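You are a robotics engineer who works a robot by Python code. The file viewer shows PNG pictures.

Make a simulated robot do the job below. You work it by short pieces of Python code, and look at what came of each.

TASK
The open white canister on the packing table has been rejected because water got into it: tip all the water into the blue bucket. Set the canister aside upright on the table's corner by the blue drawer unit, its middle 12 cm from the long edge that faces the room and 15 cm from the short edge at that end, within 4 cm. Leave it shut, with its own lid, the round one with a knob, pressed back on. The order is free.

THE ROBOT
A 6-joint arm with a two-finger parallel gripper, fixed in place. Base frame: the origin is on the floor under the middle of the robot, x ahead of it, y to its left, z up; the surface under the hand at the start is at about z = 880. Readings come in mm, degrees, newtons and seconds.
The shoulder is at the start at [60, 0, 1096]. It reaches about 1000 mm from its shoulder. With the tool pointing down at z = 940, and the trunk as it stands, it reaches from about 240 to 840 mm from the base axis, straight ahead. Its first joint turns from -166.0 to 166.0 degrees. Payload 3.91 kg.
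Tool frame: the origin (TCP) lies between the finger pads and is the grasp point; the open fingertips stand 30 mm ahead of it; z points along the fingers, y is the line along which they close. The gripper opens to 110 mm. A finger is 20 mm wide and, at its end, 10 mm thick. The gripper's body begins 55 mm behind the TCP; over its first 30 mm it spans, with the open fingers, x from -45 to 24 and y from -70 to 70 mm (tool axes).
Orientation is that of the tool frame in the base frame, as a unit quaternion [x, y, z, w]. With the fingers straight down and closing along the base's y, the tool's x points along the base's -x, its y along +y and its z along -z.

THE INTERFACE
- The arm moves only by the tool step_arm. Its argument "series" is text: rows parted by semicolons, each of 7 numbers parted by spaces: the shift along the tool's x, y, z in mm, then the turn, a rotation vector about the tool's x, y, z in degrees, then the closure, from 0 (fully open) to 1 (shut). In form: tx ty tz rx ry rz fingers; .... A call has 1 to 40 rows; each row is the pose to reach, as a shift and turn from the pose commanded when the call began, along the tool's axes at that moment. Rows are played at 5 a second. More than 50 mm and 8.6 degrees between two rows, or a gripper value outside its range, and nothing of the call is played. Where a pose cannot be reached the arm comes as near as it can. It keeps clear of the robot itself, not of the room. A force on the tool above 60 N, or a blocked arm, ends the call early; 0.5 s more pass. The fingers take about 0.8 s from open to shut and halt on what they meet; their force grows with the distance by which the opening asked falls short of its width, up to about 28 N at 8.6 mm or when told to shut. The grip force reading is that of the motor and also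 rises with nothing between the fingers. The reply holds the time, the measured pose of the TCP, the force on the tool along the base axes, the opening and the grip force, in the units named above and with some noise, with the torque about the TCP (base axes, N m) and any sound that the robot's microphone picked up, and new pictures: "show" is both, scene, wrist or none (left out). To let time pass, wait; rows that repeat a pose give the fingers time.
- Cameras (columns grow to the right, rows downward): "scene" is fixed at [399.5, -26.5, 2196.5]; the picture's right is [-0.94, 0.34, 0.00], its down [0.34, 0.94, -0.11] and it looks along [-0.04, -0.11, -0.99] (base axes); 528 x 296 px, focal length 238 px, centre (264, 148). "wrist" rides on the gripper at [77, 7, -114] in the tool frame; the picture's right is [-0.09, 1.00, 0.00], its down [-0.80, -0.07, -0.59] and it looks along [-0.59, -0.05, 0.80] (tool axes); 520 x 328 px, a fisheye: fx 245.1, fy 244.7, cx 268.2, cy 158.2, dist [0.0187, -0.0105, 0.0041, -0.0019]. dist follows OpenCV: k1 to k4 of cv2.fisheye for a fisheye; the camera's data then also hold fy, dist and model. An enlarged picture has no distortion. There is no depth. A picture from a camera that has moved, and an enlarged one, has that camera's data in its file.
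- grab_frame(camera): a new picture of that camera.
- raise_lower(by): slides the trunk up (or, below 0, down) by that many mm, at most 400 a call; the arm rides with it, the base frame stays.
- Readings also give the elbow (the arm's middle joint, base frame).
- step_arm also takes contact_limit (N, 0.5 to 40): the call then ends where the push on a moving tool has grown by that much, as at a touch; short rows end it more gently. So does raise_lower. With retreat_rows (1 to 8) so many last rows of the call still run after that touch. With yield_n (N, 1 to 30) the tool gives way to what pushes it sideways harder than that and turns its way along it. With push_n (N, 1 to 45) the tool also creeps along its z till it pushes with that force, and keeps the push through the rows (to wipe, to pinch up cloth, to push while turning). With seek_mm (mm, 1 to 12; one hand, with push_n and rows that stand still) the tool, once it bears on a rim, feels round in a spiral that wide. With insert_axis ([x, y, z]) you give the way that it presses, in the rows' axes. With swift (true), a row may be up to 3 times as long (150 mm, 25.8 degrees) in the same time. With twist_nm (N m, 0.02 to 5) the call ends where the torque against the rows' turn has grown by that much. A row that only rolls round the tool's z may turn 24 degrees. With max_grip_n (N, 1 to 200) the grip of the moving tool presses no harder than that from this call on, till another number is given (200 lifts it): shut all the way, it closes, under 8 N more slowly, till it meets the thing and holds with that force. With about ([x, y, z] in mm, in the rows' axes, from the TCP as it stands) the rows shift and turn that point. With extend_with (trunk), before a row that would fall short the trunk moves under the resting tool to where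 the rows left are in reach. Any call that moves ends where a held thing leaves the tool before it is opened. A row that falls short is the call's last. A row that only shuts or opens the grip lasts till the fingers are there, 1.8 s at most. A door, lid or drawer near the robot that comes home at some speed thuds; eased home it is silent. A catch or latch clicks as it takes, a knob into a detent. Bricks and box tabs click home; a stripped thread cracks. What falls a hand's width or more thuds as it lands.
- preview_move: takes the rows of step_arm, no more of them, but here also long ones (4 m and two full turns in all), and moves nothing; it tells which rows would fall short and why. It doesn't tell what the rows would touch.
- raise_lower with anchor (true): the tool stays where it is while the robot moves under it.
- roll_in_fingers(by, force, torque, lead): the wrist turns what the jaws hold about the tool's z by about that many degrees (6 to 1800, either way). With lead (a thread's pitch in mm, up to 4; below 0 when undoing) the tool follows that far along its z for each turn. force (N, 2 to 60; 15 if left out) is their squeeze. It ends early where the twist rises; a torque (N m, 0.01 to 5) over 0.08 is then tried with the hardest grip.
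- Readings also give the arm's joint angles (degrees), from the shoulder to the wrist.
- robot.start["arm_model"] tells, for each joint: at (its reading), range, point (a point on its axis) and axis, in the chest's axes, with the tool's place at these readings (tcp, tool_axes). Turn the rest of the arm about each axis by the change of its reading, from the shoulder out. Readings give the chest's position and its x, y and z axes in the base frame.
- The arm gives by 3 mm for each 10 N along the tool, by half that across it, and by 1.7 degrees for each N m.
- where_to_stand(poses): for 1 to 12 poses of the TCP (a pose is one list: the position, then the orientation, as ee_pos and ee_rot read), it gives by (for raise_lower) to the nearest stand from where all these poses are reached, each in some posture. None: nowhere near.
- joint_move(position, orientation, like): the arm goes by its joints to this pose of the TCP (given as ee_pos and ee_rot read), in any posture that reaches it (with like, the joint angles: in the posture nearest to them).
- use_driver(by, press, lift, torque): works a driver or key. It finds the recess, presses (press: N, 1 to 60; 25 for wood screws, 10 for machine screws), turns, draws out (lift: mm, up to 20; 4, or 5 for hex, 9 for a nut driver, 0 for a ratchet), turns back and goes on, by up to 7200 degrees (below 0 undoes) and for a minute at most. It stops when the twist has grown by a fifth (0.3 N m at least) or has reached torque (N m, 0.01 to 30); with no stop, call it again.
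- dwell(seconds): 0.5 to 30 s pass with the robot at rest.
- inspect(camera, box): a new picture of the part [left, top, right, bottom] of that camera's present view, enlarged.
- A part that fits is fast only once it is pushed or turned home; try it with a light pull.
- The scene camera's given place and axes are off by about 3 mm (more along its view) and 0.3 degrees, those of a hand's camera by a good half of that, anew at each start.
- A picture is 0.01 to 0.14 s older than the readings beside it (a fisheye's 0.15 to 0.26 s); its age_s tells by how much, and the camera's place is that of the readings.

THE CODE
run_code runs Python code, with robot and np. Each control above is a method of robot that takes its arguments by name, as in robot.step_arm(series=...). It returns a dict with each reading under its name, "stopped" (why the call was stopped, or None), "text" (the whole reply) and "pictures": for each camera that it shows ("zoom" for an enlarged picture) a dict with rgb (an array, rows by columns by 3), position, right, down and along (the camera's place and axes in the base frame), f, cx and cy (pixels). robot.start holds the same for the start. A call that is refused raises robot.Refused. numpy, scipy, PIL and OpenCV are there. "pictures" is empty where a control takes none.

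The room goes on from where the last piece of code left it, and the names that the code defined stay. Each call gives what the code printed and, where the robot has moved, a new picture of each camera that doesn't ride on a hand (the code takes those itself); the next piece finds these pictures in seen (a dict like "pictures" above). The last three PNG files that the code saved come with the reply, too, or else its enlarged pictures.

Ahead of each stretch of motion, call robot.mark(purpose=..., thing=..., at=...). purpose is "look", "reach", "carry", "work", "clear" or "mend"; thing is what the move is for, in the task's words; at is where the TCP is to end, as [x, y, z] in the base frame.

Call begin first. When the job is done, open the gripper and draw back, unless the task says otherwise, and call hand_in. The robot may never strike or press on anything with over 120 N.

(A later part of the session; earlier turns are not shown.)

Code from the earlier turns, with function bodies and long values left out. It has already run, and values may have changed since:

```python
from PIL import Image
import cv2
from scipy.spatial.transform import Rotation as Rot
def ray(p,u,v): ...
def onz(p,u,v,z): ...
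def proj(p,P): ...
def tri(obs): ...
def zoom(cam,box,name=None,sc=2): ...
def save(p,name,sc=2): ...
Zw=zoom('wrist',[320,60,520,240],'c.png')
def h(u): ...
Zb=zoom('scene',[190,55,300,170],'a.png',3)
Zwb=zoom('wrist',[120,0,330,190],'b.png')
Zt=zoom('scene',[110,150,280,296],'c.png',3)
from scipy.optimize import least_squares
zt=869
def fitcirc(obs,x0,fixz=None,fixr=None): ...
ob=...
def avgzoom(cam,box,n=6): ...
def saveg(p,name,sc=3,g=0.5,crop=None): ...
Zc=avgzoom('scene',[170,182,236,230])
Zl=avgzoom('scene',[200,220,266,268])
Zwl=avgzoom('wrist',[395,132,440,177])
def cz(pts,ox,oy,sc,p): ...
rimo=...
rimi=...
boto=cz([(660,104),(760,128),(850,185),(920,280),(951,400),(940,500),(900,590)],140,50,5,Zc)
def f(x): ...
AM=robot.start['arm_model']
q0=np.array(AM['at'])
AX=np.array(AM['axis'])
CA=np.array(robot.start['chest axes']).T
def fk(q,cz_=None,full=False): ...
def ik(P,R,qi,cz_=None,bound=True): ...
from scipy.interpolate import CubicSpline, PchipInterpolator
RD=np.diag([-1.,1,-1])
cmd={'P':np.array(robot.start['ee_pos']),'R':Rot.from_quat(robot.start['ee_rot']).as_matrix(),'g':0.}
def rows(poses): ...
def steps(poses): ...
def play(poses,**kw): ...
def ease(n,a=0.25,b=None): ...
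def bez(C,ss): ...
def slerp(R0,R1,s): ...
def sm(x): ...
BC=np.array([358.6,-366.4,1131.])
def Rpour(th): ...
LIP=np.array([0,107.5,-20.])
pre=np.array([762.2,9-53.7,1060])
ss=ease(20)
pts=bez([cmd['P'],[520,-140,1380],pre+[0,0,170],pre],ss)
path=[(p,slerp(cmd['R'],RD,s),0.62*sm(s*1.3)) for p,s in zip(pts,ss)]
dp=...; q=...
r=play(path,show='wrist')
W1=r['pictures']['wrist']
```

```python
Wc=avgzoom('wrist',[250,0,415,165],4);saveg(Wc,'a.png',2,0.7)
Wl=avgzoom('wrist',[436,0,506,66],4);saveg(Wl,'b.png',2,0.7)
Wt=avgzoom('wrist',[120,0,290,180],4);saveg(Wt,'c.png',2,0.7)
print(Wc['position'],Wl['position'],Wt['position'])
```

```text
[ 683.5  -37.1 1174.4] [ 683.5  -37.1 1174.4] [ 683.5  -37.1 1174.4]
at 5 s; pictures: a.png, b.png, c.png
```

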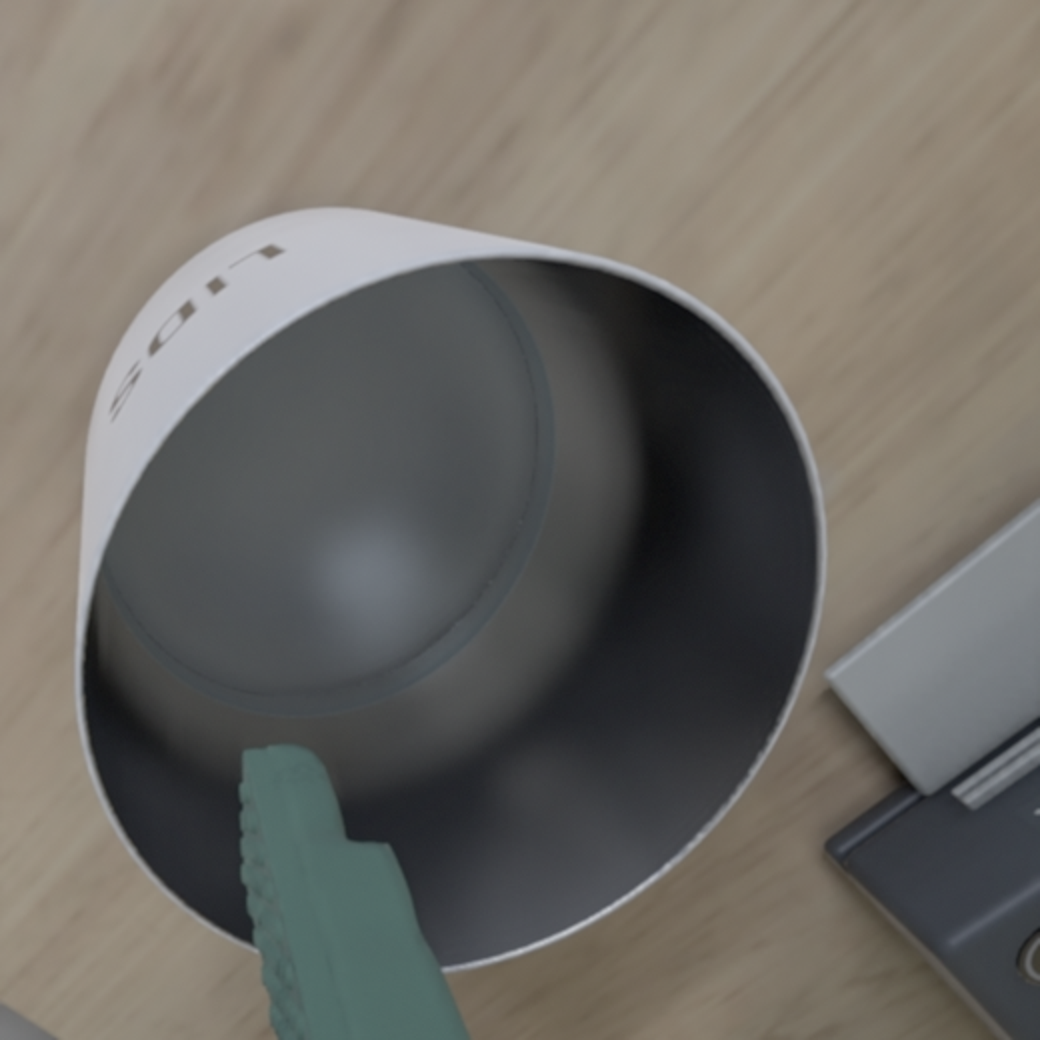

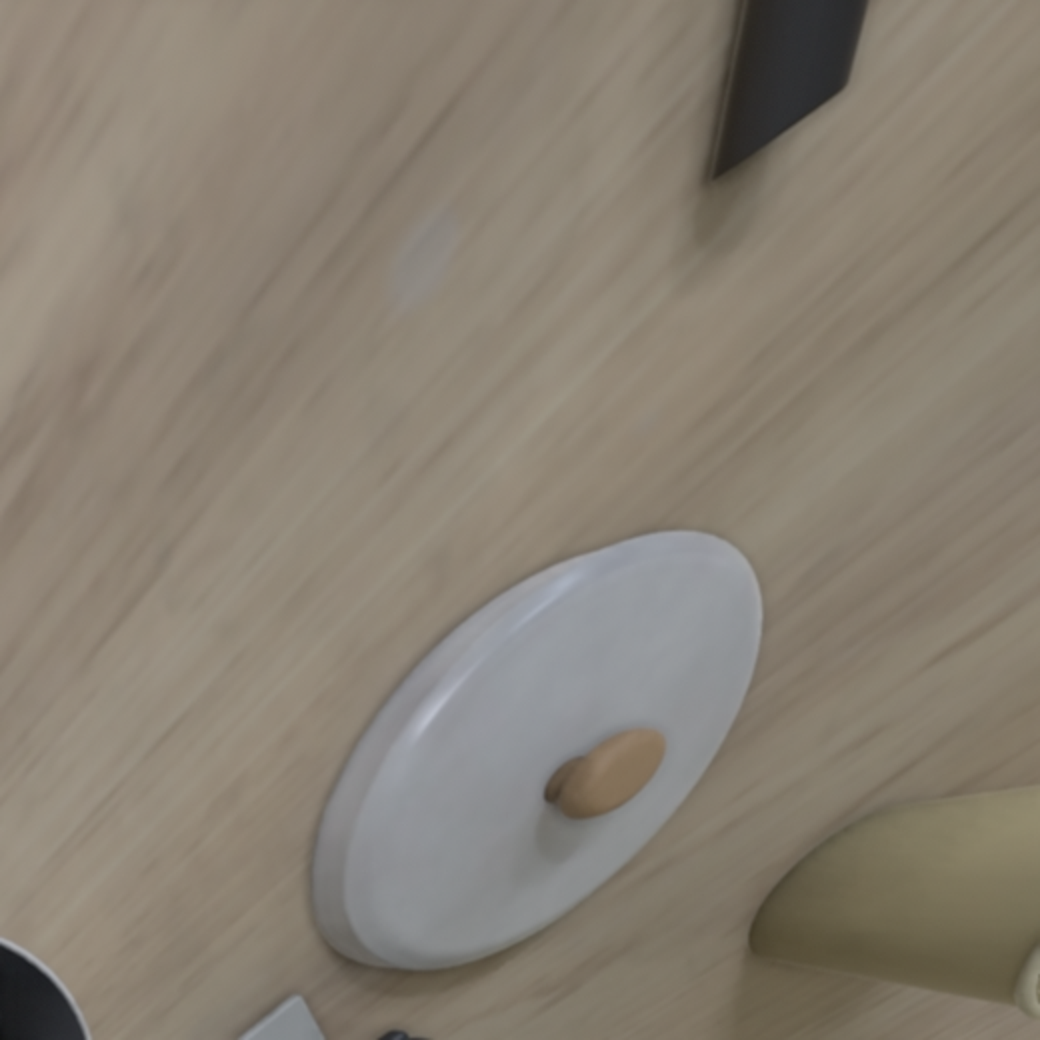

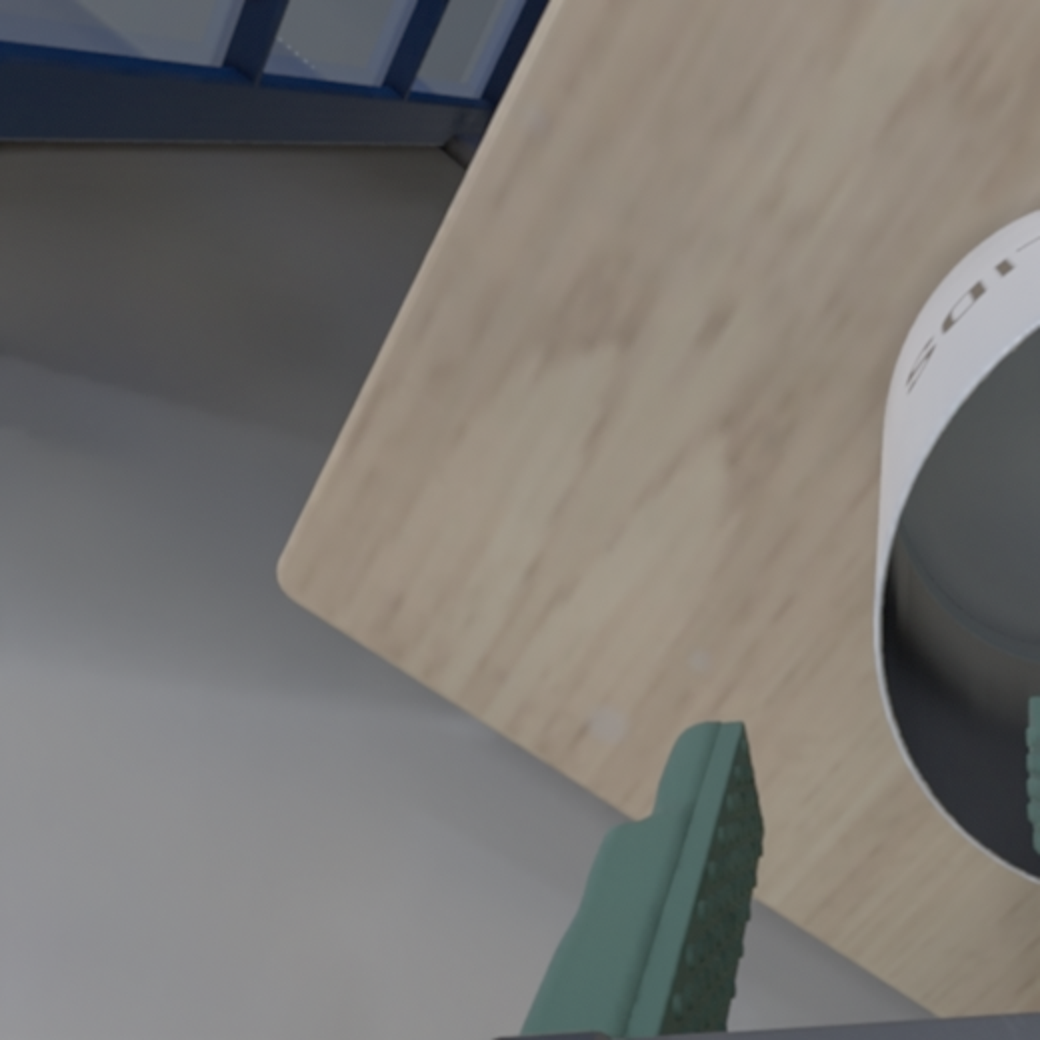

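```python
wri=cz([(500,257),(600,269),(700,314),(780,410),(817,550),(790,690),(700,832),(600,911),(500,955),(200,912),(120,825),(83,690),(100,570),(160,450),(250,355),(370,285)],0,0,2,Wc)
wro=cz([(600,259),(700,303),(790,405),(826,550),(800,690),(700,843),(600,920),(500,962),(200,921),(112,825),(75,690)],0,0,2,Wc)
wbo=cz([(330,207),(260,222),(190,262),(130,327),(97,400)],0,0,2,Wc)
print('in',fitcirc(wri,[762,9,997,52.8],fixr=52.8));print('out',fitcirc(wro,[762,9,997,52.8],fixr=54.4))
print('both in',fitcirc(wri+rimi,[762,9,997,52.8])[0],'both out',fitcirc(wro+rimo,[762,9,997,52.8])[0])
print('bot',fitcirc(wbo+boto,[762,9,869,54.4],fixr=54.4))
print('knob',tri([(Zl,150+439/5,50+510/5),(Wl,613/2,773/2),(Zwl,481/2,624/2)]))
print('paper corner',tri([(Zl,133/2,138/2),(Wc,826/2,677/2)]))
print('stain',tri([(Zl,668/2,3/2),(Wl,424/2,260/2),(Zwl,117/2,86/2)]))
A=[onz(Wt,u/2,v/2,zt) for u,v in[(549,0),(285,548),(290,599),(940,1016)]];print(np.array(A))
e1=(A[0]-A[1]);e1/=np.linalg.norm(e1);e2=A[3]-A[2];e2/=np.linalg.norm(e2)
t=np.linalg.lstsq(np.stack([e1,-e2],1),A[2]-A[1],rcond=None)[0];corner=A[1]+t[0]*e1
print(corner,e1*100,e2*100,corner+150*e1+120*e2)
Zb2=avgzoom('scene',[200,60,300,145],3);saveg(Zb2,'a.png',3,0.7)
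```

```text
in (array([ 750.3,    7.6, 1008.9,   52.8]), array([ 0.1, -0.1,  0. , -0.3, -0. ,  0. ,  0.2,  0.1, -0. , -0.4,  0.1,
        0.2,  0.1, -0. , -0. ,  0.1]))
out (array([ 751.2,    8.1, 1007.7,   52.8]), array([-0. , -0. , -0.2, -0.1,  0.1,  0.2,  0.1, -0.1, -0.4,  0.1,  0.3]))
both in [ 755.1    8.2 1007.1   53.4] both out [ 756.1    9.2 1000.3   57.1]
bot (array([746.1,   7.3, 938.9,  54.4]), array([-1.6, -0. ,  1.1,  1.5,  0.6, -1.2, -0.9, -0.3,  0.2,  0.5,  0.3,
       -0.2]))
knob (array([687.3, 247.7, 915.5]), [np.float64(4.98144961389279), np.float64(4.122576397897249), np.float64(1.9704475159464334)])
paper corner (array([812.4, 141. , 885. ]), [np.float64(3.7271520584031546), np.float64(3.7271520584032714)])
stain (array([575.5, 163.4, 877.5]), [np.float64(6.166821515750991), np.float64(4.167117361010911), np.float64(2.69876279515581)])
[[ 651.  -109.7  869. ]
 [ 758.3 -216.8  869. ]
 [ 772.5 -221.6  869. ]
 [ 948.9  -44.6  869. ]]
[ 767.8 -226.2  869. ] [-70.8  70.6   0. ] [70.6 70.8  0. ] [746.3 -35.3 869. ]
at 5 s; pictures: a.png
```

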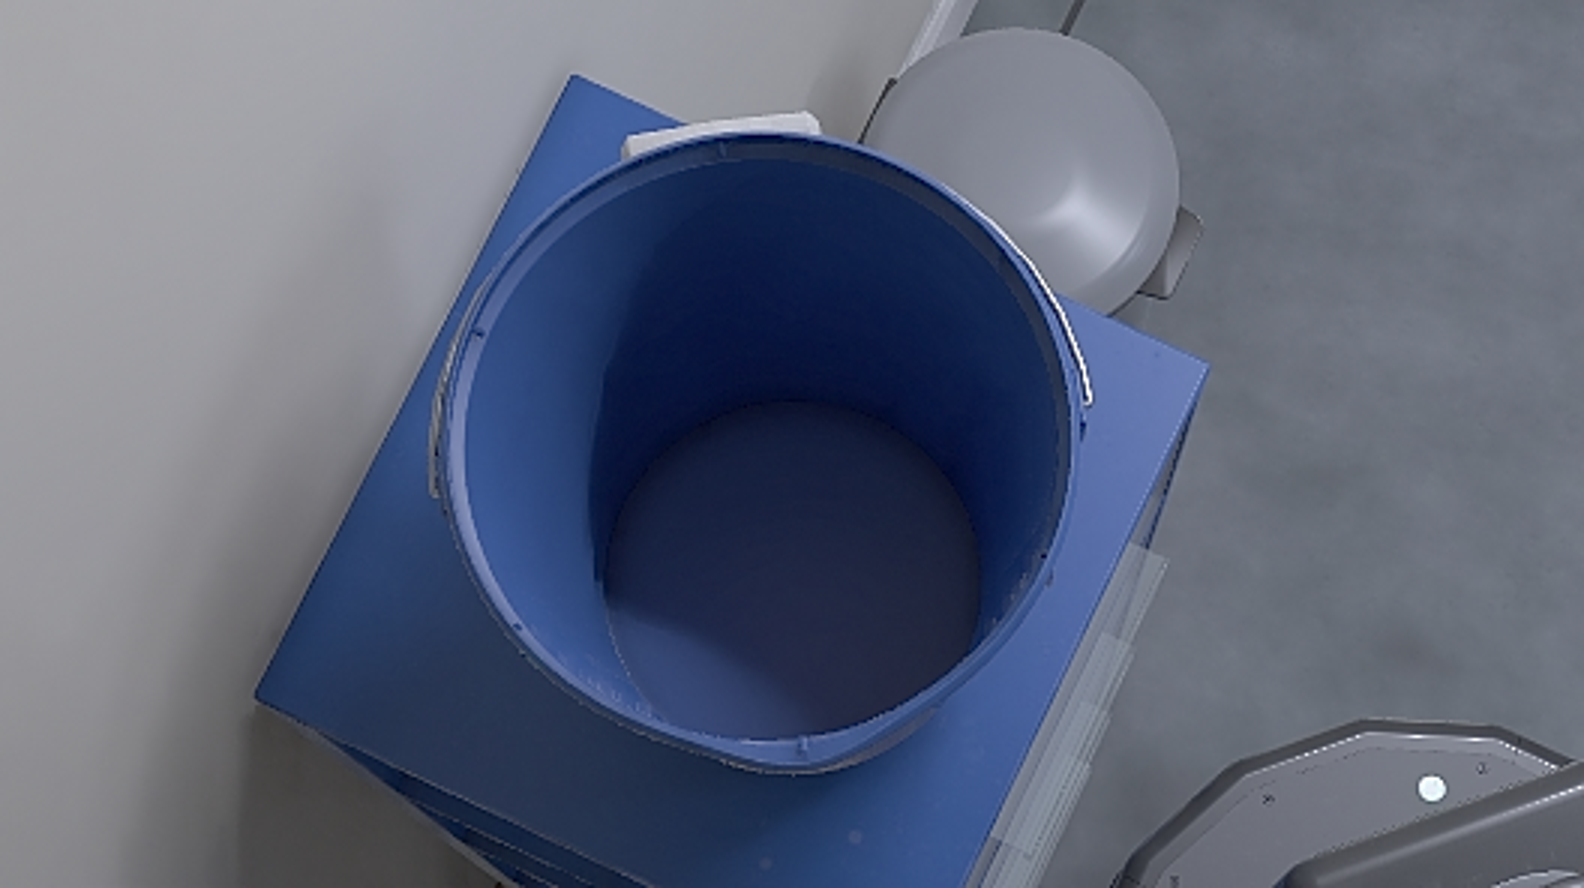

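```python
def corr(p,cs,cw):
    c=cs if p['position'][2]>2000 else cw
    M=np.stack([p['right'],p['down'],p['along']],1)
    M2=M@Rot.from_rotvec(np.radians(c[3:])).as_matrix()
    q={k:v for k,v in p.items() if k not in('rgb','rgbf')}
    q['position']=p['position']+M@c[:3];q['right'],q['down'],q['along']=M2.T
    return q
PTS={'knob':([(Zl,150+439/5,50+510/5),(Wl,613/2,773/2),(Zwl,481/2,624/2)],None),
'paper':([(Zl,133/2,138/2),(Wc,826/2,677/2)],None),
'paper2':([(Zl,314/2,226/2),(Wl,298/2,996/2)],None),
'stain':([(Zl,668/2,3/2),(Wl,424/2,260/2),(Zwl,117/2,86/2)],0),
'c1':([(Zl,1014/2,259/2),(Zw,430/2,379/2)],0.5),'c2':([(Zl,922/2,412/2),(Zw,451/2,427/2)],0.5),
'st2':([(Zc,293/2,7/2),(Wt,607/2,724/2)],0),
'u1':([(Zb,918/3,778/3),(Zwb,959/2,518/2)],None),'u2':([(Zb2,573/3,74/3),(Zwb,207/2,586/2)],None),'u3':([(Zb2,1209/3,364/3),(Zwb,473/2,50/2)],None)}
names=list(PTS)
lidb=cz([(400,123),(480,114),(580,131),(680,190),(750,275),(790,400)],150,50,5,Zl)+cz([(314,880),(330,800),(380,710),(450,630),(530,577)],0,0,2,Wl)+cz([(220,400),(320,338),(420,305),(500,299)],0,0,2,Zwl)
edge1=cz([(549,0),(285,548)],0,0,2,Wt)+cz([(1000,212),(1300,355),(1580,492)],0,0,3,Zt)[:0]+cz([(810,0),(1056,118)],0,0,2,Zc)
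edge2=cz([(290,599),(940,1016)],0,0,2,Wt)+cz([(240,0),(0,466)],0,0,2,Zc)
def unpack(x):
    return dict(cs=x[:6],cw=x[6:12],zt=x[12],c=x[13:15],ro=x[15],ri=x[16],zr=x[17],b=x[18:22],lr=x[22],cor=x[23:26],X=x[26:].reshape(-1,3))
def res(x):
    u=unpack(x);cs,cw=u['cs'],u['cw'];cache={}
    def C(p):
        if id(p) not in cache: cache[id(p)]=corr(p,cs,cw)
        return cache[id(p)]
    e=list(cs/[3,3,5,.3,.3,.3])+list(cw/[1.7,1.7,2.5,.17,.17,.17])
    for n,X in zip(names,u['X']):
        for p,a,b in PTS[n][0]:
            q=C(p);e+=list(np.cross(X-q['position'],ray(q,a,b))/0.8)
        if PTS[n][1] is not None:e.append((X[2]-u['zt']-PTS[n][1])/.3)
    for o,c,z,rr,sg in((rimi+wri,u['c'],u['zr'],u['ri'],.5),(rimo+wro,u['c'],u['zr'],u['ro'],.5),(boto+wbo,u['c'],u['zt'],u['ro'],.6),(ob,u['b'][:2],u['b'][2],u['b'][3],2.5),(lidb,u['X'][0][:2],u['zt'],u['lr'],.7)):
        e+=[(np.linalg.norm(onz(C(p),a,b,z)[:2]-c)-rr)/sg for p,a,b in o]
    an=np.radians(u['cor'][2]);n1=np.array([np.cos(an),np.sin(an)]);n2=np.array([-n1[1],n1[0]])
    e+=[(onz(C(p),a,b,u['zt']-2)[:2]-u['cor'][:2])@n1/2 for p,a,b in edge1]+[(onz(C(p),a,b,u['zt']-2)[:2]-u['cor'][:2])@n2/1.5 for p,a,b in edge2]
    return np.array(e)
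x0=np.r_[np.zeros(12),875,755,8,54,52.5,1005,358,-366,1131,140,57,768,-226,45,np.concatenate([tri(PTS[n][0])[0] for n in names])]
S=least_squares(res,x0,loss='soft_l1');U=unpack(S.x)
sd=unpack(np.sqrt(np.diag(np.linalg.inv(S.jac.T@S.jac))))
with np.printoptions(precision=2):
    for k in U: print(k,U[k],'+-',sd[k] if k!='X' else '')
print(S.fun)
```

```text
cs [ 0.46  0.6   5.21  0.2   0.21 -0.14] +- [2.53 2.4  2.73 0.12 0.13 0.11]
cw [-0.18  0.36 -0.65 -0.01  0.1  -0.13] +- [1.6  1.69 2.44 0.07 0.05 0.13]
zt 880.3814350268278 +- 2.59133033220403
c [749.17   6.93] +- [1.97 1.66]
ro 53.182609142224 +- 0.20173318768204337
ri 51.87080247167108 +- 0.17629877890265144
zr 1012.383589272521 +- 2.368799321805385
b [ 354.6  -363.82 1140.1   138.22] +- [2.19 2.2  3.71 0.86]
lr 54.56530715510441 +- 0.679242716092836
cor [ 765.15 -222.01   45.32] +- [2.8  2.2  0.37]
X [[ 682.16  244.92  918.89]
 [ 804.29  136.67  893.41]
 [ 742.63  196.88  895.01]
 [ 571.55  161.38  880.31]
 [ 467.99  313.45  880.88]
 [ 526.03  359.26  880.86]
 [ 815.58 -136.27  880.38]
 [ 371.65 -132.85  881.45]
 [ 374.69 -678.61  877.01]
 [ 101.3  -404.72  878.72]] +- 
[ 0.2  0.2  1.   0.7  0.7 -0.5 -0.1  0.2 -0.3 -0.1  0.6 -0.7  0.2 -0.6
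 -0.1 -0.  -0.2 -0.2 -0.3  0.  -0.2  0.1  0.4  0.1 -0.  -0.3 -0.2 -0.
  0.3  0.   0.1 -0.3 -0.2  1.6 -1.4  0.  -0.7  0.   0.3 -0.6  1.   0.2
 -0.3  0.1  0.2  0.  -0.1 -0.1 -0.1 -0.   0.2 -0.2 -0.  -0.3  0.3  0.1
 -0.1  0.1 -0.9  0.1 -0.1  0.8 -0.3 -0.   0.6  0.4 -0.  -0.5 -0.4 -0.2
 -0.3  0.1 -0.   0.3 -0.1  0.1 -0.6 -0.2  0.2  0.7  0.3 -0.1 -1.4 -1.1
 -0.6  1.1  0.6  0.  -0.7 -0.6  0.2  0.8  0.3 -0.4 -0.9  0.2 -0.6 -0.9
  0.6  0.2  0.4 -0.3  0.1  0.   0.4 -0.  -0.2 -0.7  0.3  0.6  0.5  0.4
  0.4  0.5 -0.9 -0.6 -0.3  1.1  2.6  0.5  2.   1.8  1.   0.1 -0.5 -1.
 -0.5 -0.5 -0.6 -0.2  0.3  0.8  0.7  0.1 -0.7 -0.   0.3  0.8 -0.6 -1.1
 -1.1 -0.2  0.5  1.1  0.1 -0.5 -0.7 -0.3 -0.5  0.1 -0.3 -0.6 -0.7  0.3
  0.2  0.3  1.1 -0.4 -1.5  0.8  0.1 -0.   0.4 -0.1 -0.   0.3  0.1  0.
 -0.  -0.4 -0.   0.   0.4  0.1  0.2 -0.1  0.1  0.1 -1.2 -0.3  0.1  1.1
 -0.3 -0.2 -0.2  0.1 -0.   0.8  0.7 -0.9 -0.6  0.2 -0.   0.6 -0.9]
at 5 s; pictures: none, as the robot has not moved
```

```python
w0=robot.start['pictures']['wrist'];Rs=CA@np.array(AM['tool_axes']).T
MNT=Rs.T@np.stack([w0['right'],w0['down'],w0['along']],1);MNTP=Rs.T@(w0['position']-np.array(robot.start['ee_pos']))
def toolpose(p):
    R=Rot.from_matrix(np.stack([p['right'],p['down'],p['along']],1)@MNT.T).as_matrix();return p['position']-R@MNTP,R
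P,R=toolpose(Wc);print(MNTP,P,Rot.from_matrix(RD.T@R).as_rotvec(degrees=True)*100)
cmd['P']=P;cmd['R']=R
G=np.array([749.2,-45.6,990.5])
ss=ease(7,.4);pts=bez([cmd['P'],G+[0,0,40],G],ss)
path=[(p,RD,0.62+0.13*s) for p,s in zip(pts,ss)]+[(G,RD,1.0)]
robot.mark(purpose='reach',thing='open white canister',at=G.tolist())
r=play(path,show='wrist');save(r['pictures']['wrist'],'a.png')
```

```text
[  78.7    6.8 -114.1] [ 762.1  -43.6 1060.2] [-13.8   3.   -0.1]
time_s: 7.3
ee_pos: [749.5, -45.8, 991.3]
ee_rot: [0.0, 1.0, 0.0, 0.002]
wrist_force: [0.0, 0.5, 1.3]
wrist_torque: [-0.03, 0.0, 0.0]
grip_width: 2.9
grip_force: 27.9
joint angles: [-1.7, 61.3, 0.0, 45.0, 0.0, 73.5, 1.7]
elbow: [413.5, 9.3, 1346.1]
joints allow a turn about the tool's z of: [170.0, -170.0]
trunk travel left (down, up): [-511.0, 29.0]
chest position: [3.7, 0.0, 1094.7]
chest axes: [[1.0, 0.0, -0.002], [0.0, 1.0, 0.0], [0.002, 0.0, 1.0]]
at 7 s; pictures: scene, a.png
```

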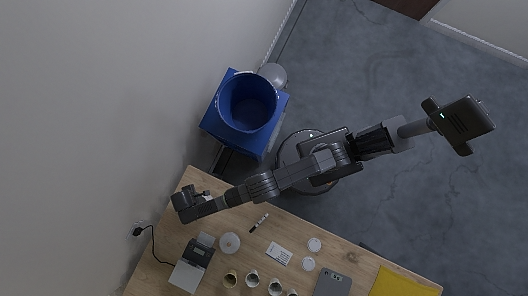

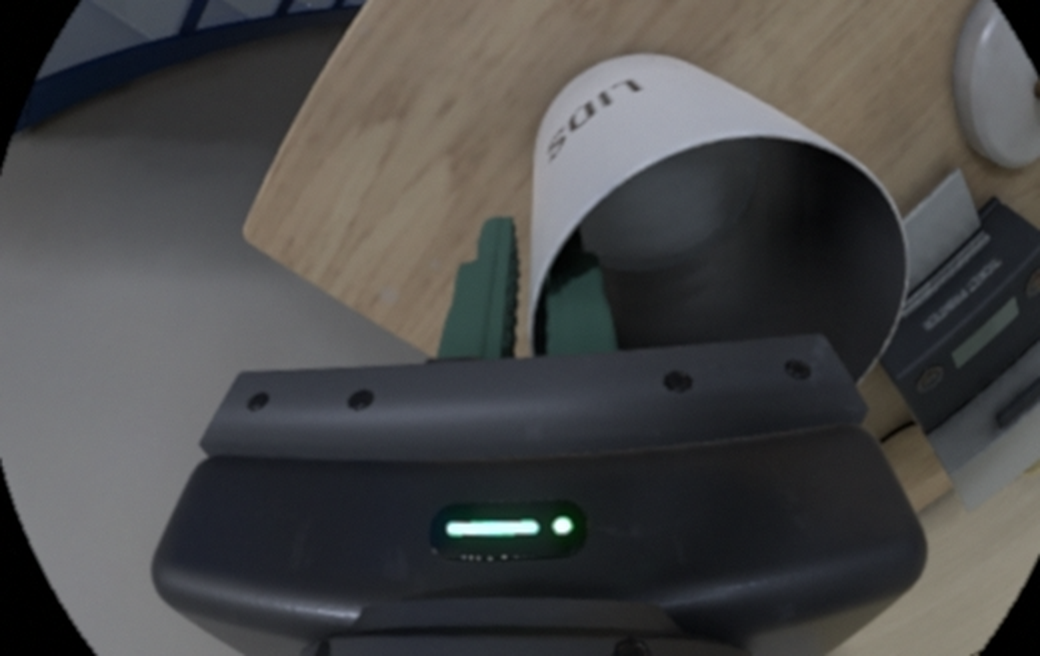

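```python
Wref=robot.grab_frame(camera='wrist')['pictures']['wrist'];save(Wref,'a.png')
BC=np.array([354.6,-363.8,1140.]);LIP=np.array([0,105.,-21.5])
dp=np.array([np.cos(np.radians(72)),np.sin(np.radians(72)),0])
an=np.linspace(0,2*np.pi,36,endpoint=False)
canp=np.array([[53.2*np.cos(a),52.5+53.2*np.sin(a),z] for a in an for z in np.linspace(-21.5,110.5,8)])
grp=np.array([[x,y,z] for x in np.linspace(-45,30,5) for y in(-85,-40,0,40,85) for z in np.linspace(-55,-135,9)]+[[60*np.cos(a),60*np.sin(a),z] for a in an for z in np.linspace(-135,-265,10)]+[[105,y,z] for y in(-20,35) for z in (-95,-140)])
def dbucket(X):
    rr=np.linalg.norm(X[:,:2]-BC[:2],axis=1);dz=np.maximum(X[:,2]-BC[2],0)
    return np.hypot(np.maximum(np.abs(rr-139)-8,0),dz).min()
def chk(path,q):
    for P,R,g in path:
        q,e=ik(P,R,q);X=np.r_[canp,grp]@R.T+P
        print(P,'tilt %.0f'%np.degrees(np.arccos(-R[2,2])),'lip',P+R@LIP-BC,'clr %.0f %.0f wall %.0f'%(dbucket(canp@R.T+P),dbucket(grp@R.T+P),(X[:,:2]@[-.711,.703]).min()+745),q,round(e,1))
    return q
TH=[35,60,75,90,105,116];HH=PchipInterpolator(TH,[145,88,60,48,55,72]);OO=PchipInterpolator(TH,[15,10,0,-5,-5,0])
def pourpose(th):
    R=Rpour(th);return (BC+[0,0,float(HH(th))]+dp*float(OO(th))-R@LIP,R,1.0)
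P1,R1,_=pourpose(35)
ss=ease(22,.35,.3);pts=bez([G,G+[0,0,260],[600,-210,1335],P1],ss)
carry=[(p,slerp(RD,R1,sm((s-.25)/.75)),1.0) for p,s in zip(pts,ss)]
print(steps(carry));q=chk(carry,np.array(r['joint angles']))
q=chk([pourpose(t) for t in range(35,117,9)],q)
print(robot.preview_move(series=rows(carry+[pourpose(t) for t in range(44,117,9)]))['text'])
```

```text
(np.float64(45.319040520085146), np.float64(4.654248185405232))
[749.2 -45.6 995.2] tilt 0 lip [ 394.6  423.2 -123.3] clr 341 269 wall 89 [-1.6 61.5  0.  44.1 -0.  74.4  1.6] 0.0
[ 748.9  -45.9 1008.8] tilt 0 lip [ 394.3  422.9 -109.7] clr 341 268 wall 88 [-1.5 60.6  0.  43.5 -0.  75.8  1.6] 0.0
[ 747.9  -47.  1030.9] tilt 0 lip [393.3 421.8 -87.6] clr 339 267 wall 88 [-1.4 59.3  0.  42.6 -0.  78.2  1.5] 0.0
[ 745.1  -50.  1060.3] tilt 0 lip [390.5 418.8 -58.2] clr 335 263 wall 88 [-1.2 57.4  0.  41.4 -0.  81.2  1.2] 0.0
[ 739.4  -56.2 1095.2] tilt 0 lip [384.8 412.6 -23.3] clr 327 259 wall 88 [-0.7 55.2  0.  40.1 -0.  84.8  0.7] 0.0
[ 729.3  -66.9 1133.2] tilt 0 lip [374.7 401.9  14.7] clr 312 255 wall 88 [ 0.2 52.5  0.  39.  -0.  88.5 -0.2] 0.0
[ 713.9  -83.  1171. ] tilt 0 lip [359.3 385.8  52.5] clr 290 251 wall 87 [ 1.6 49.4  0.  38.6 -0.  92.  -1.6] 0.0
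[ 693.5 -103.9 1205.4] tilt 1 lip [339.6 365.1  85.8] clr 260 241 wall 88 [ 3.4 46.2  0.  39.1 -0.6 94.8 -3.1] 0.0
[ 669.2 -128.6 1234.6] tilt 2 lip [316.9 341.  111.8] clr 223 233 wall 89 [ 5.2 42.8  0.  40.6 -2.4 96.7 -4.3] 0.0
[ 641.9 -155.8 1258.4] tilt 5 lip [292.2 314.4 130.7] clr 182 228 wall 92 [ 7.2 39.5  0.  43.1 -5.1 97.7 -5.3] 0.0
[ 612.5 -184.5 1277.5] tilt 8 lip [266.  286.  143.5] clr 139 228 wall 95 [ 9.2 36.2  0.  46.2 -8.5 97.8 -6.2] 0.0
[ 581.7 -214.2 1292.4] tilt 12 lip [238.7 256.2 151.3] clr 99 232 wall 100 [ 11.5  33.    0.   49.8 -12.3  97.1  -6.9] 0.0
[ 550.  -244.3 1304. ] tilt 16 lip [210.7 225.2 155.2] clr 67 229 wall 105 [ 13.9  30.    0.   53.8 -16.4  95.7  -7.5] 0.0
[ 517.5 -274.7 1312.7] tilt 20 lip [181.8 193.3 156.2] clr 51 218 wall 111 [ 16.7  27.3   0.   57.8 -20.5  93.7  -7.9] 0.0
[ 484.5 -305.1 1319.1] tilt 24 lip [152.2 160.8 155.3] clr 39 203 wall 117 [ 19.8  24.8   0.   61.8 -24.4  91.2  -8.4] 0.0
[ 451.2 -335.4 1323.6] tilt 28 lip [121.8 128.  153.1] clr 37 193 wall 124 [ 23.4  22.6   0.   65.5 -27.9  88.3  -9.1] 0.0
[ 418.7 -364.5 1326.3] tilt 31 lip [ 91.7  96.5 150.5] clr 52 189 wall 130 [ 27.3  20.9   0.   68.6 -30.6  85.1 -10.2] 0.0
[ 389.  -390.7 1327.7] tilt 33 lip [ 63.5  68.4 148.2] clr 68 187 wall 134 [ 31.3  19.6   0.   70.9 -32.4  82.1 -11.8] 0.0
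[ 363.9 -412.7 1328. ] tilt 34 lip [ 39.2  45.2 146.6] clr 71 190 wall 136 [ 35.   18.9   0.   72.3 -33.3  79.5 -13.8] 0.0
[ 344.8 -429.3 1327.9] tilt 35 lip [ 20.5  28.2 145.6] clr 68 195 wall 138 [ 37.9  18.5   0.   73.  -33.4  77.5 -15.8] 0.0
[ 332.9 -439.6 1327.7] tilt 35 lip [  8.7  17.7 145.1] clr 65 200 wall 139 [ 39.8  18.4   0.   73.2 -33.2  76.4 -17.3] 0.0
[ 328.8 -443.1 1327.6] tilt 35 lip [  4.6  14.3 145. ] clr 64 202 wall 139 [ 40.5  18.3   0.   73.3 -33.1  76.  -17.8] 0.0
[ 328.8 -443.1 1327.6] tilt 35 lip [  4.6  14.3 145. ] clr 64 202 wall 139 [ 40.5  18.3   0.   73.3 -33.1  76.  -17.8] 0.0
[ 331.  -436.3 1320.5] tilt 44 lip [  4.4  13.5 123. ] clr 52 180 wall 135 [ 37.6  16.9   0.   80.9 -43.9  70.8  -8.8] 0.0
[ 333.5 -428.7 1313.6] tilt 53 lip [  3.7  11.5 102.7] clr 41 160 wall 131 [ 35.2  16.3   0.   88.1 -55.5  67.8   1.6] 0.0
[ 336.3 -420.1 1306.5] tilt 62 lip [ 2.8  8.7 83.8] clr 32 140 wall 129 [ 33.4  16.5   0.   94.5 -67.4  67.3  12.6] 0.0
[ 338.5 -413.3 1298. ] tilt 71 lip [ 0.8  2.3 65.7] clr 24 120 wall 126 [ 32.4  17.8   0.  100.1 -79.   68.9  23.4] 0.0
[ 341.7 -403.4 1294.1] tilt 80 lip [-0.7 -2.2 54.4] clr 31 95 wall 126 [ 31.5  19.5   0.  104.4 -89.1  73.3  32.6] 0.0
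[ 345.9 -390.7 1292.7] tilt 89 lip [-1.5 -4.7 48.1] clr 45 71 wall 128 [ 30.6  21.8   0.  107.7 -97.3  79.7  40. ] 0.0
[ 351.  -374.9 1297.4] tilt 98 lip [-1.5 -4.8 50.4] clr 67 56 wall 132 [  29.5   24.     0.   110.  -103.8   87.4   45.1] 0.0
[ 356.3 -358.7 1303.6] tilt 107 lip [-1.5 -4.5 56.9] clr 91 45 wall 137 [  29.    26.4    0.   111.6 -109.4   95.5   48.7] 0.0
[ 362.9 -338.4 1315.8] tilt 116 lip [ 0.  0. 72.] clr 122 42 wall 146 [  28.4   28.2    0.   112.5 -114.5  103.7   50.1] 0.0
every row is in reach
at 7 s; pictures: scene, a.png
```

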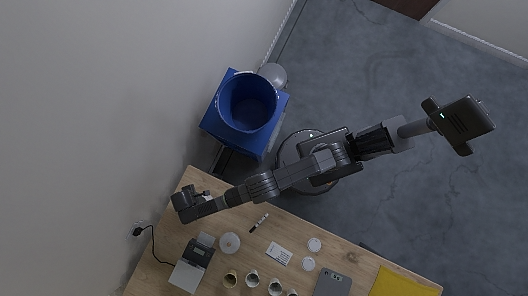

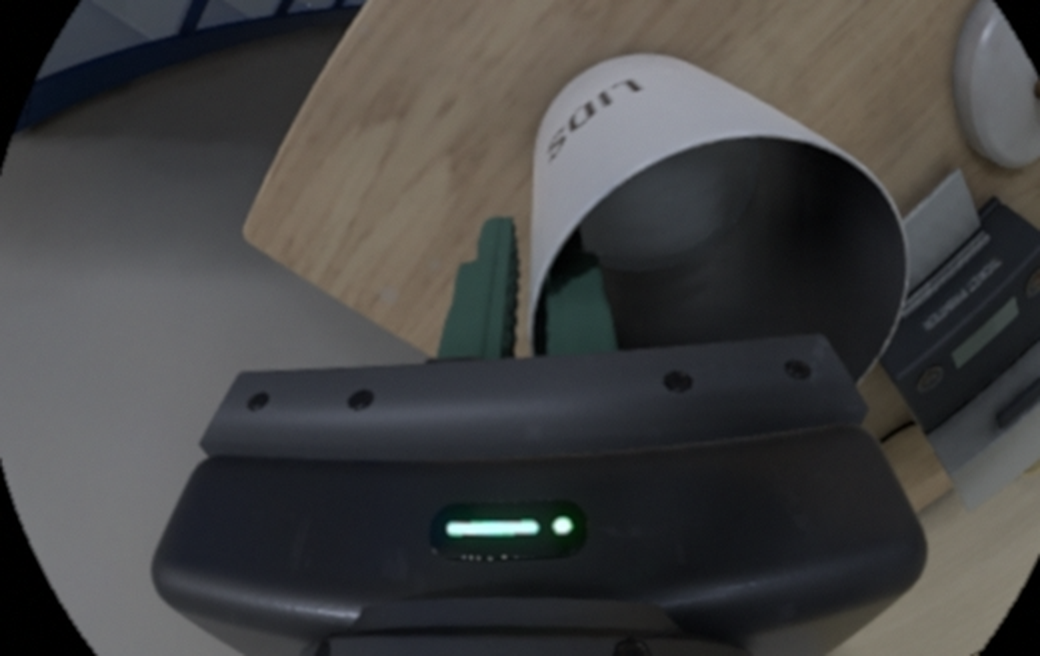

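```python
import time;time.sleep(0.5)
rr=robot.inspect(camera='wrist',box=[215,95,315,190]);print(rr['text'],rr['pictures']['zoom']['age_s'],list(rr));saveg(rr['pictures']['zoom'],'a.png',2,.7)
```

```text
5.01 times; it has an f, cx and cy of its own 0.221 ['stopped', 'text', '5.01 times; it has an f, cx and cy of its own', 'pictures']
at 7 s; pictures: a.png
```

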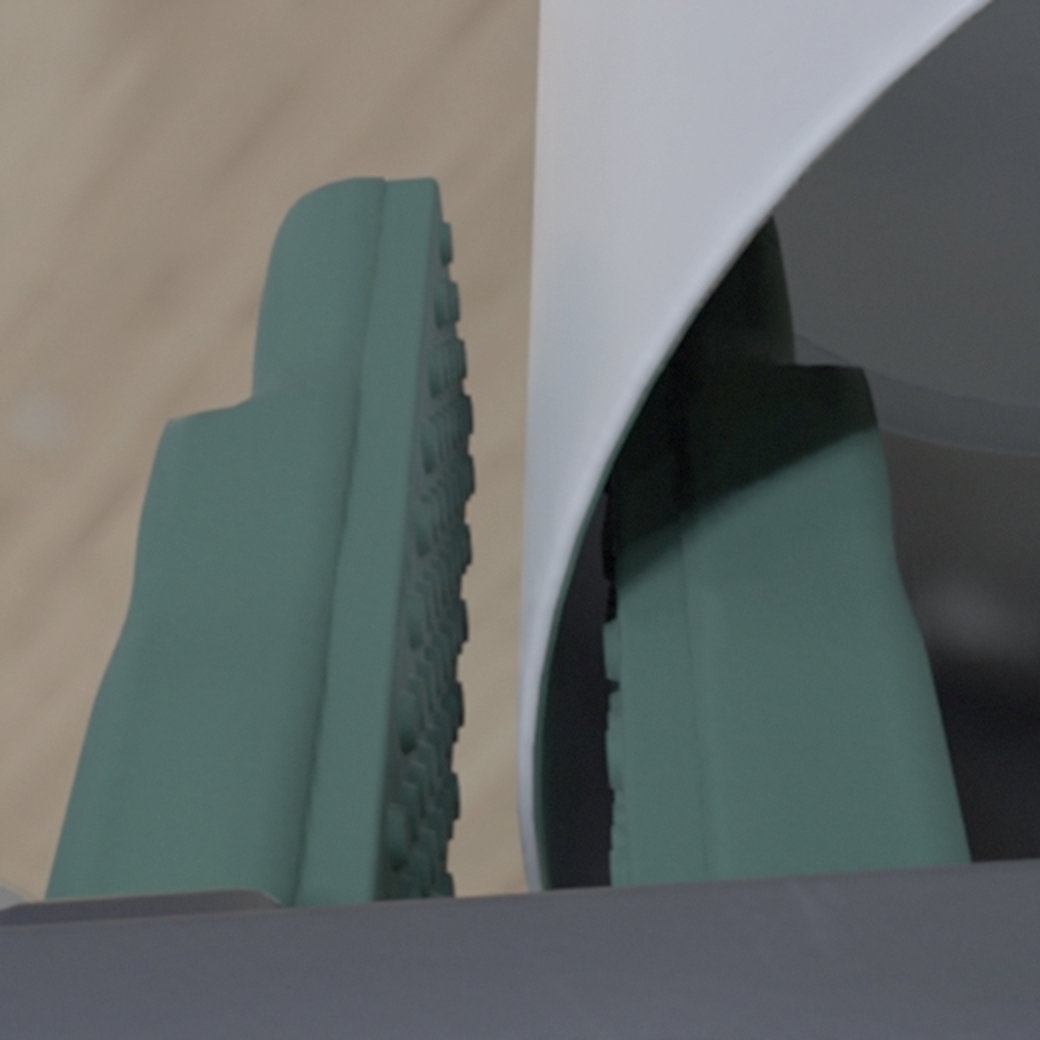

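```python
robot.mark(purpose='carry',thing='open white canister',at=P1.round().tolist())
r=play(carry,show='wrist');W2=r['pictures']['wrist'];save(W2,'a.png')
zoom('scene',[190,45,320,150],'b.png')
```

```text
time_s: 12.6
ee_pos: [326.2, -439.9, 1327.9]
ee_rot: [0.149, 0.942, -0.296, -0.047]
wrist_force: [-0.3, -0.4, -2.8]
wrist_torque: [-0.04, 0.0, -0.02]
grip_width: 2.8
grip_force: 28.0
joint angles: [40.4, 17.7, 0.0, 73.6, -33.0, 76.3, -17.9]
elbow: [121.0, -53.1, 1522.2]
joints allow a turn about the tool's z of: [190.0, -150.0]
trunk travel left (down, up): [-511.0, 29.0]
chest position: [0.4, -0.8, 1095.2]
chest axes: [[1.0, 0.0, -0.0005], [0.0, 1.0, 0.001], [0.0005, -0.001, 1.0]]
at 13 s; pictures: scene, a.png, b.png
```

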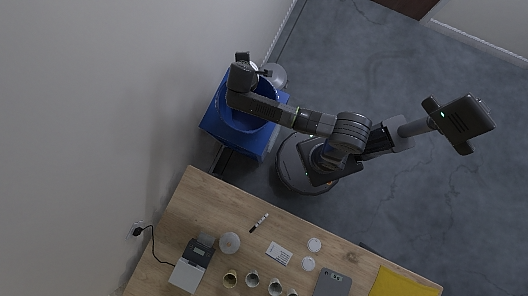

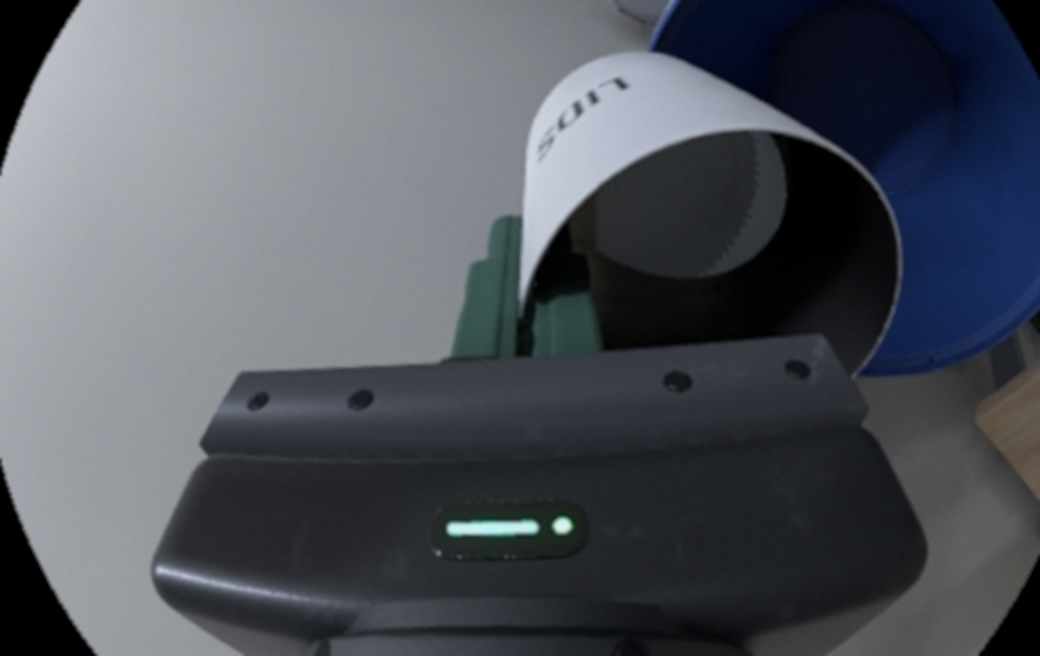

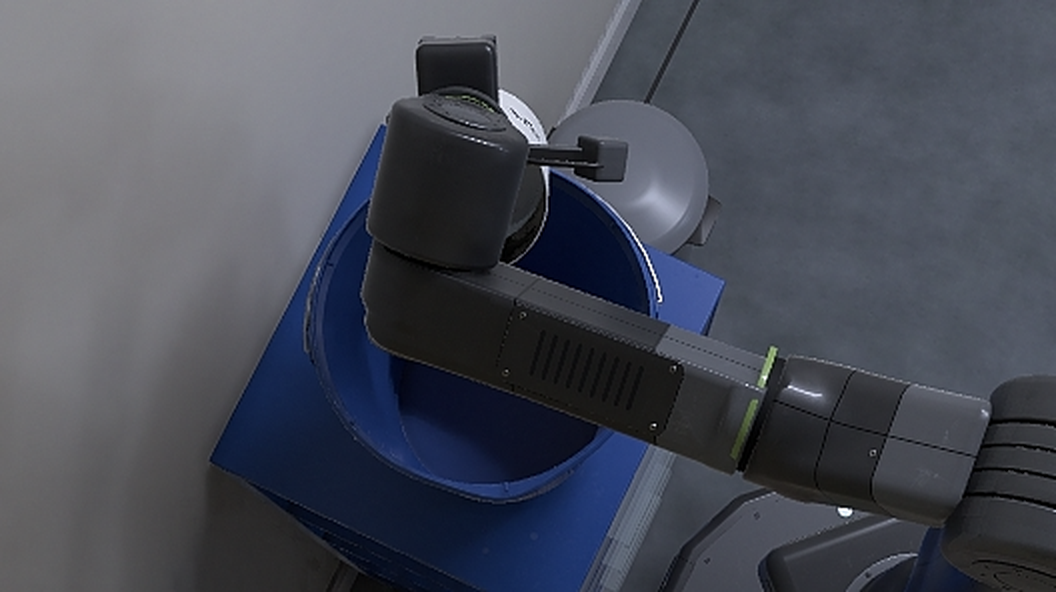

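```python
cs,cw=U['cs'],U['cw']
_,_,jp=fk(q0,full=True);Wc0=jp[5];a6=CA@AX[5];a5=CA@AX[4]
Zbc=corr(Zb,cs,cw)
print('wrist px',proj(Zbc,Wc0)*3)
n=np.cross(a5,a6)
for uv in [(1018,342),(952,320),(1085,385),(955,240),(1200,460),(1400,580),(1480,635),(1000,140),(1200,210),(1280,275),(1500,415),(987,120),(1035,0),(1277,20)]:
    d=ray(Zbc,uv[0]/3,uv[1]/3);o=Zbc['position'];X=o+d*((Wc0-o)@n)/(d@n)-Wc0
    print(uv,'along forearm %.0f  along j6 %.0f'%(X@a5,X@a6))
def linkR(q,k):
    R=np.eye(3)
    for i in range(k+1):
        if i!=2:R=R@Rot.from_rotvec(AX[i]/np.linalg.norm(AX[i])*np.radians(q[i]-q0[i])).as_matrix()
    return CA@R
def forepts(q,W=112,Hh=48):
    R=linkR(q,4);c=fk(q,full=True)[2][5];u=R@AX[4];v=R@AX[5];w=np.cross(u,v)
    pl=[(Hh*np.cos(a),Hh*np.sin(a)) for a in np.linspace(-np.pi/2,np.pi/2,9)]+[(x,y) for x in np.linspace(-220,0,12) for y in(-Hh,0,Hh)]
    return np.array([c+x*u+y*w+t*(W if x>-60 else W+(x+60)*0.25)*v for x,y in pl for t in(.5,.75,1)])
Zn=zoom('scene',[190,45,350,150]);im=cv2.resize(Zn['rgb'],None,fx=3,fy=3,interpolation=cv2.INTER_CUBIC)
for u,v in proj(corr(Zn,cs,cw),forepts(np.array(r['joint angles'])))*3: cv2.circle(im,(int(u),int(v)),2,(255,0,0),-1)
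Image.fromarray(im).save('a.png')
q=np.array(r['joint angles'])
for t in range(35,117,9):
    P,R,_=pourpose(t);q,e=ik(P,R,q);F=forepts(q);print(t,round(dbucket(F)),F[F[:,2].argmin()]-BC)
```

```text
wrist px [[1135.9   75.2]]
(1018, 342) along forearm 1  along j6 96
(952, 320) along forearm 23  along j6 100
(1085, 385) along forearm -26  along j6 97
(955, 240) along forearm 33  along j6 78
(1200, 460) along forearm -74  along j6 99
(1400, 580) along forearm -163  along j6 100
(1480, 635) along forearm -203  along j6 103
(1000, 140) along forearm 32  along j6 43
(1200, 210) along forearm -39  along j6 26
(1280, 275) along forearm -75  along j6 30
(1500, 415) along forearm -176  along j6 30
(987, 120) along forearm 39  along j6 40
(1035, 0) along forearm 40  along j6 -2
(1277, 20) along forearm -38  along j6 -44
35 256 [ 52.4  85.8 254.2]
44 217 [ 37.3 109.9 216.8]
53 179 [ 35.8 119.3 178.7]
62 142 [ 35.7 131.2 141.8]
71 104 [ 34.  145.  103.7]
80 72 [ 31.2 165.8  69.9]
89 45 [ 18.5 172.9  39.9]
98 28 [ 14.2 197.3  16.5]
107 17 [  6.  200.   -4.2]
116 9 [  1.2 201.4 -17.8]
at 13 s; pictures: a.png
```

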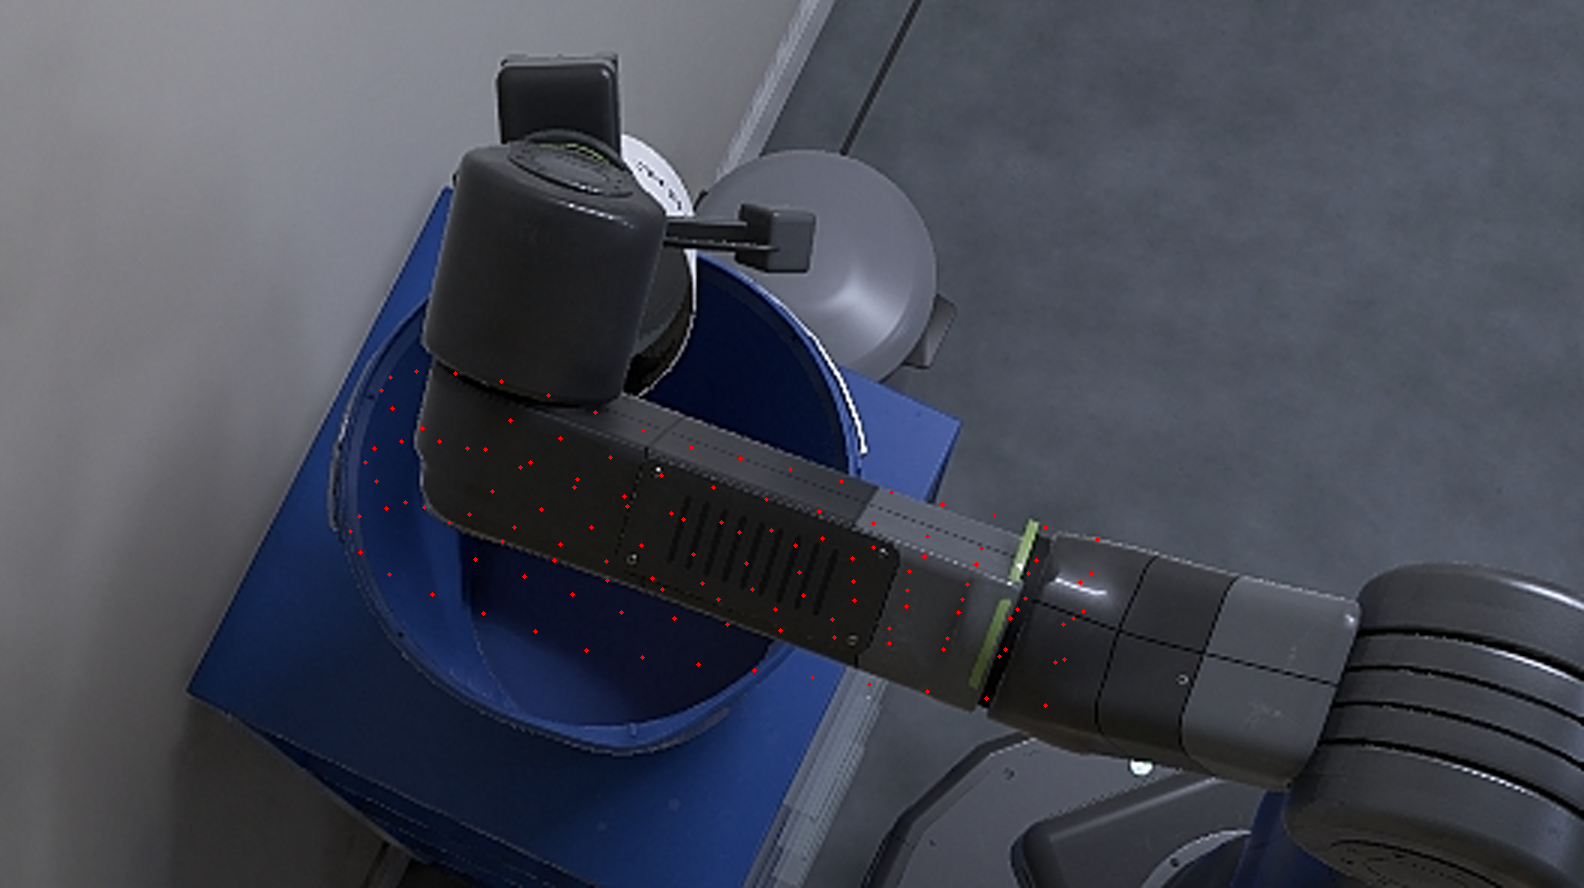

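```python
HH=PchipInterpolator(TH,[145,90,66,58,72,97]);OO=PchipInterpolator(TH,[15,10,0,-5,3,12])
ths=PchipInterpolator([0,1,4,8,14,20,25,27],[35,37.5,55,71,82,94,112,116])(np.arange(1,28))
pour=[pourpose(t) for t in ths];q=np.array(r['joint angles']);m=[]
for P,R,_ in pour:
    q,e=ik(P,R,q);m.append([dbucket(forepts(q)),dbucket(canp@R.T+P),dbucket(grp@R.T+P)])
print(steps(pour),np.min(m,0))
assert np.min(m)>22
robot.mark(purpose='work',thing='water into the blue bucket',at=pour[-1][0].round().tolist())
r=play(pour,show='wrist');save(r['pictures']['wrist'],'a.png')
r=robot.dwell(seconds=2);print(r['text'])
W3=robot.grab_frame(camera='wrist')['pictures']['wrist'];saveg(W3,'b.png',2,.6)
saveg(zoom('scene',[190,45,350,150]),'c.png',2,.6)
```

```text
(np.float64(11.831300568593562), np.float64(6.632698455784784)) [29.5 28.3 61.1]
time_s: 19.2
ee_pos: [365.9, -328.3, 1341.6]
ee_rot: [-0.082, -0.523, 0.838, 0.133]
wrist_force: [0.1, -0.3, -2.8]
wrist_torque: [0.17, -0.05, -0.02]
grip_width: 2.8
grip_force: 28.2
joint angles: [26.7, 25.0, 0.0, 111.5, -114.4, 102.9, 45.6]
elbow: [180.6, -60.3, 1510.3]
joints allow a turn about the tool's z of: [120.0, -210.0]
trunk travel left (down, up): [-511.0, 29.0]
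chest position: [0.5, -0.4, 1095.2]
chest axes: [[1.0, 0.0, -0.0007], [0.0, 1.0, 0.0007], [0.0007, -0.0007, 1.0]]
time_s: 21.6
ee_pos: [365.9, -328.4, 1341.6]
ee_rot: [-0.082, -0.523, 0.838, 0.133]
wrist_force: [0.3, 0.6, -1.6]
mean force: [0.0, 0.01, -2.12]
wrist_torque: [0.13, -0.06, 0.03]
grip_width: 2.8
grip_force: 27.6
joint angles: [26.7, 25.0, 0.0, 111.5, -114.4, 102.9, 45.7]
elbow: [180.6, -60.3, 1510.3]
trunk travel left (down, up): [-511.0, 29.0]
chest position: [0.5, -0.5, 1095.2]
chest axes: [[1.0, 0.0, -0.0007], [0.0, 1.0, 0.0007], [0.0007, -0.0007, 1.0]]
at 22 s; pictures: scene, a.png, b.png, c.png
```

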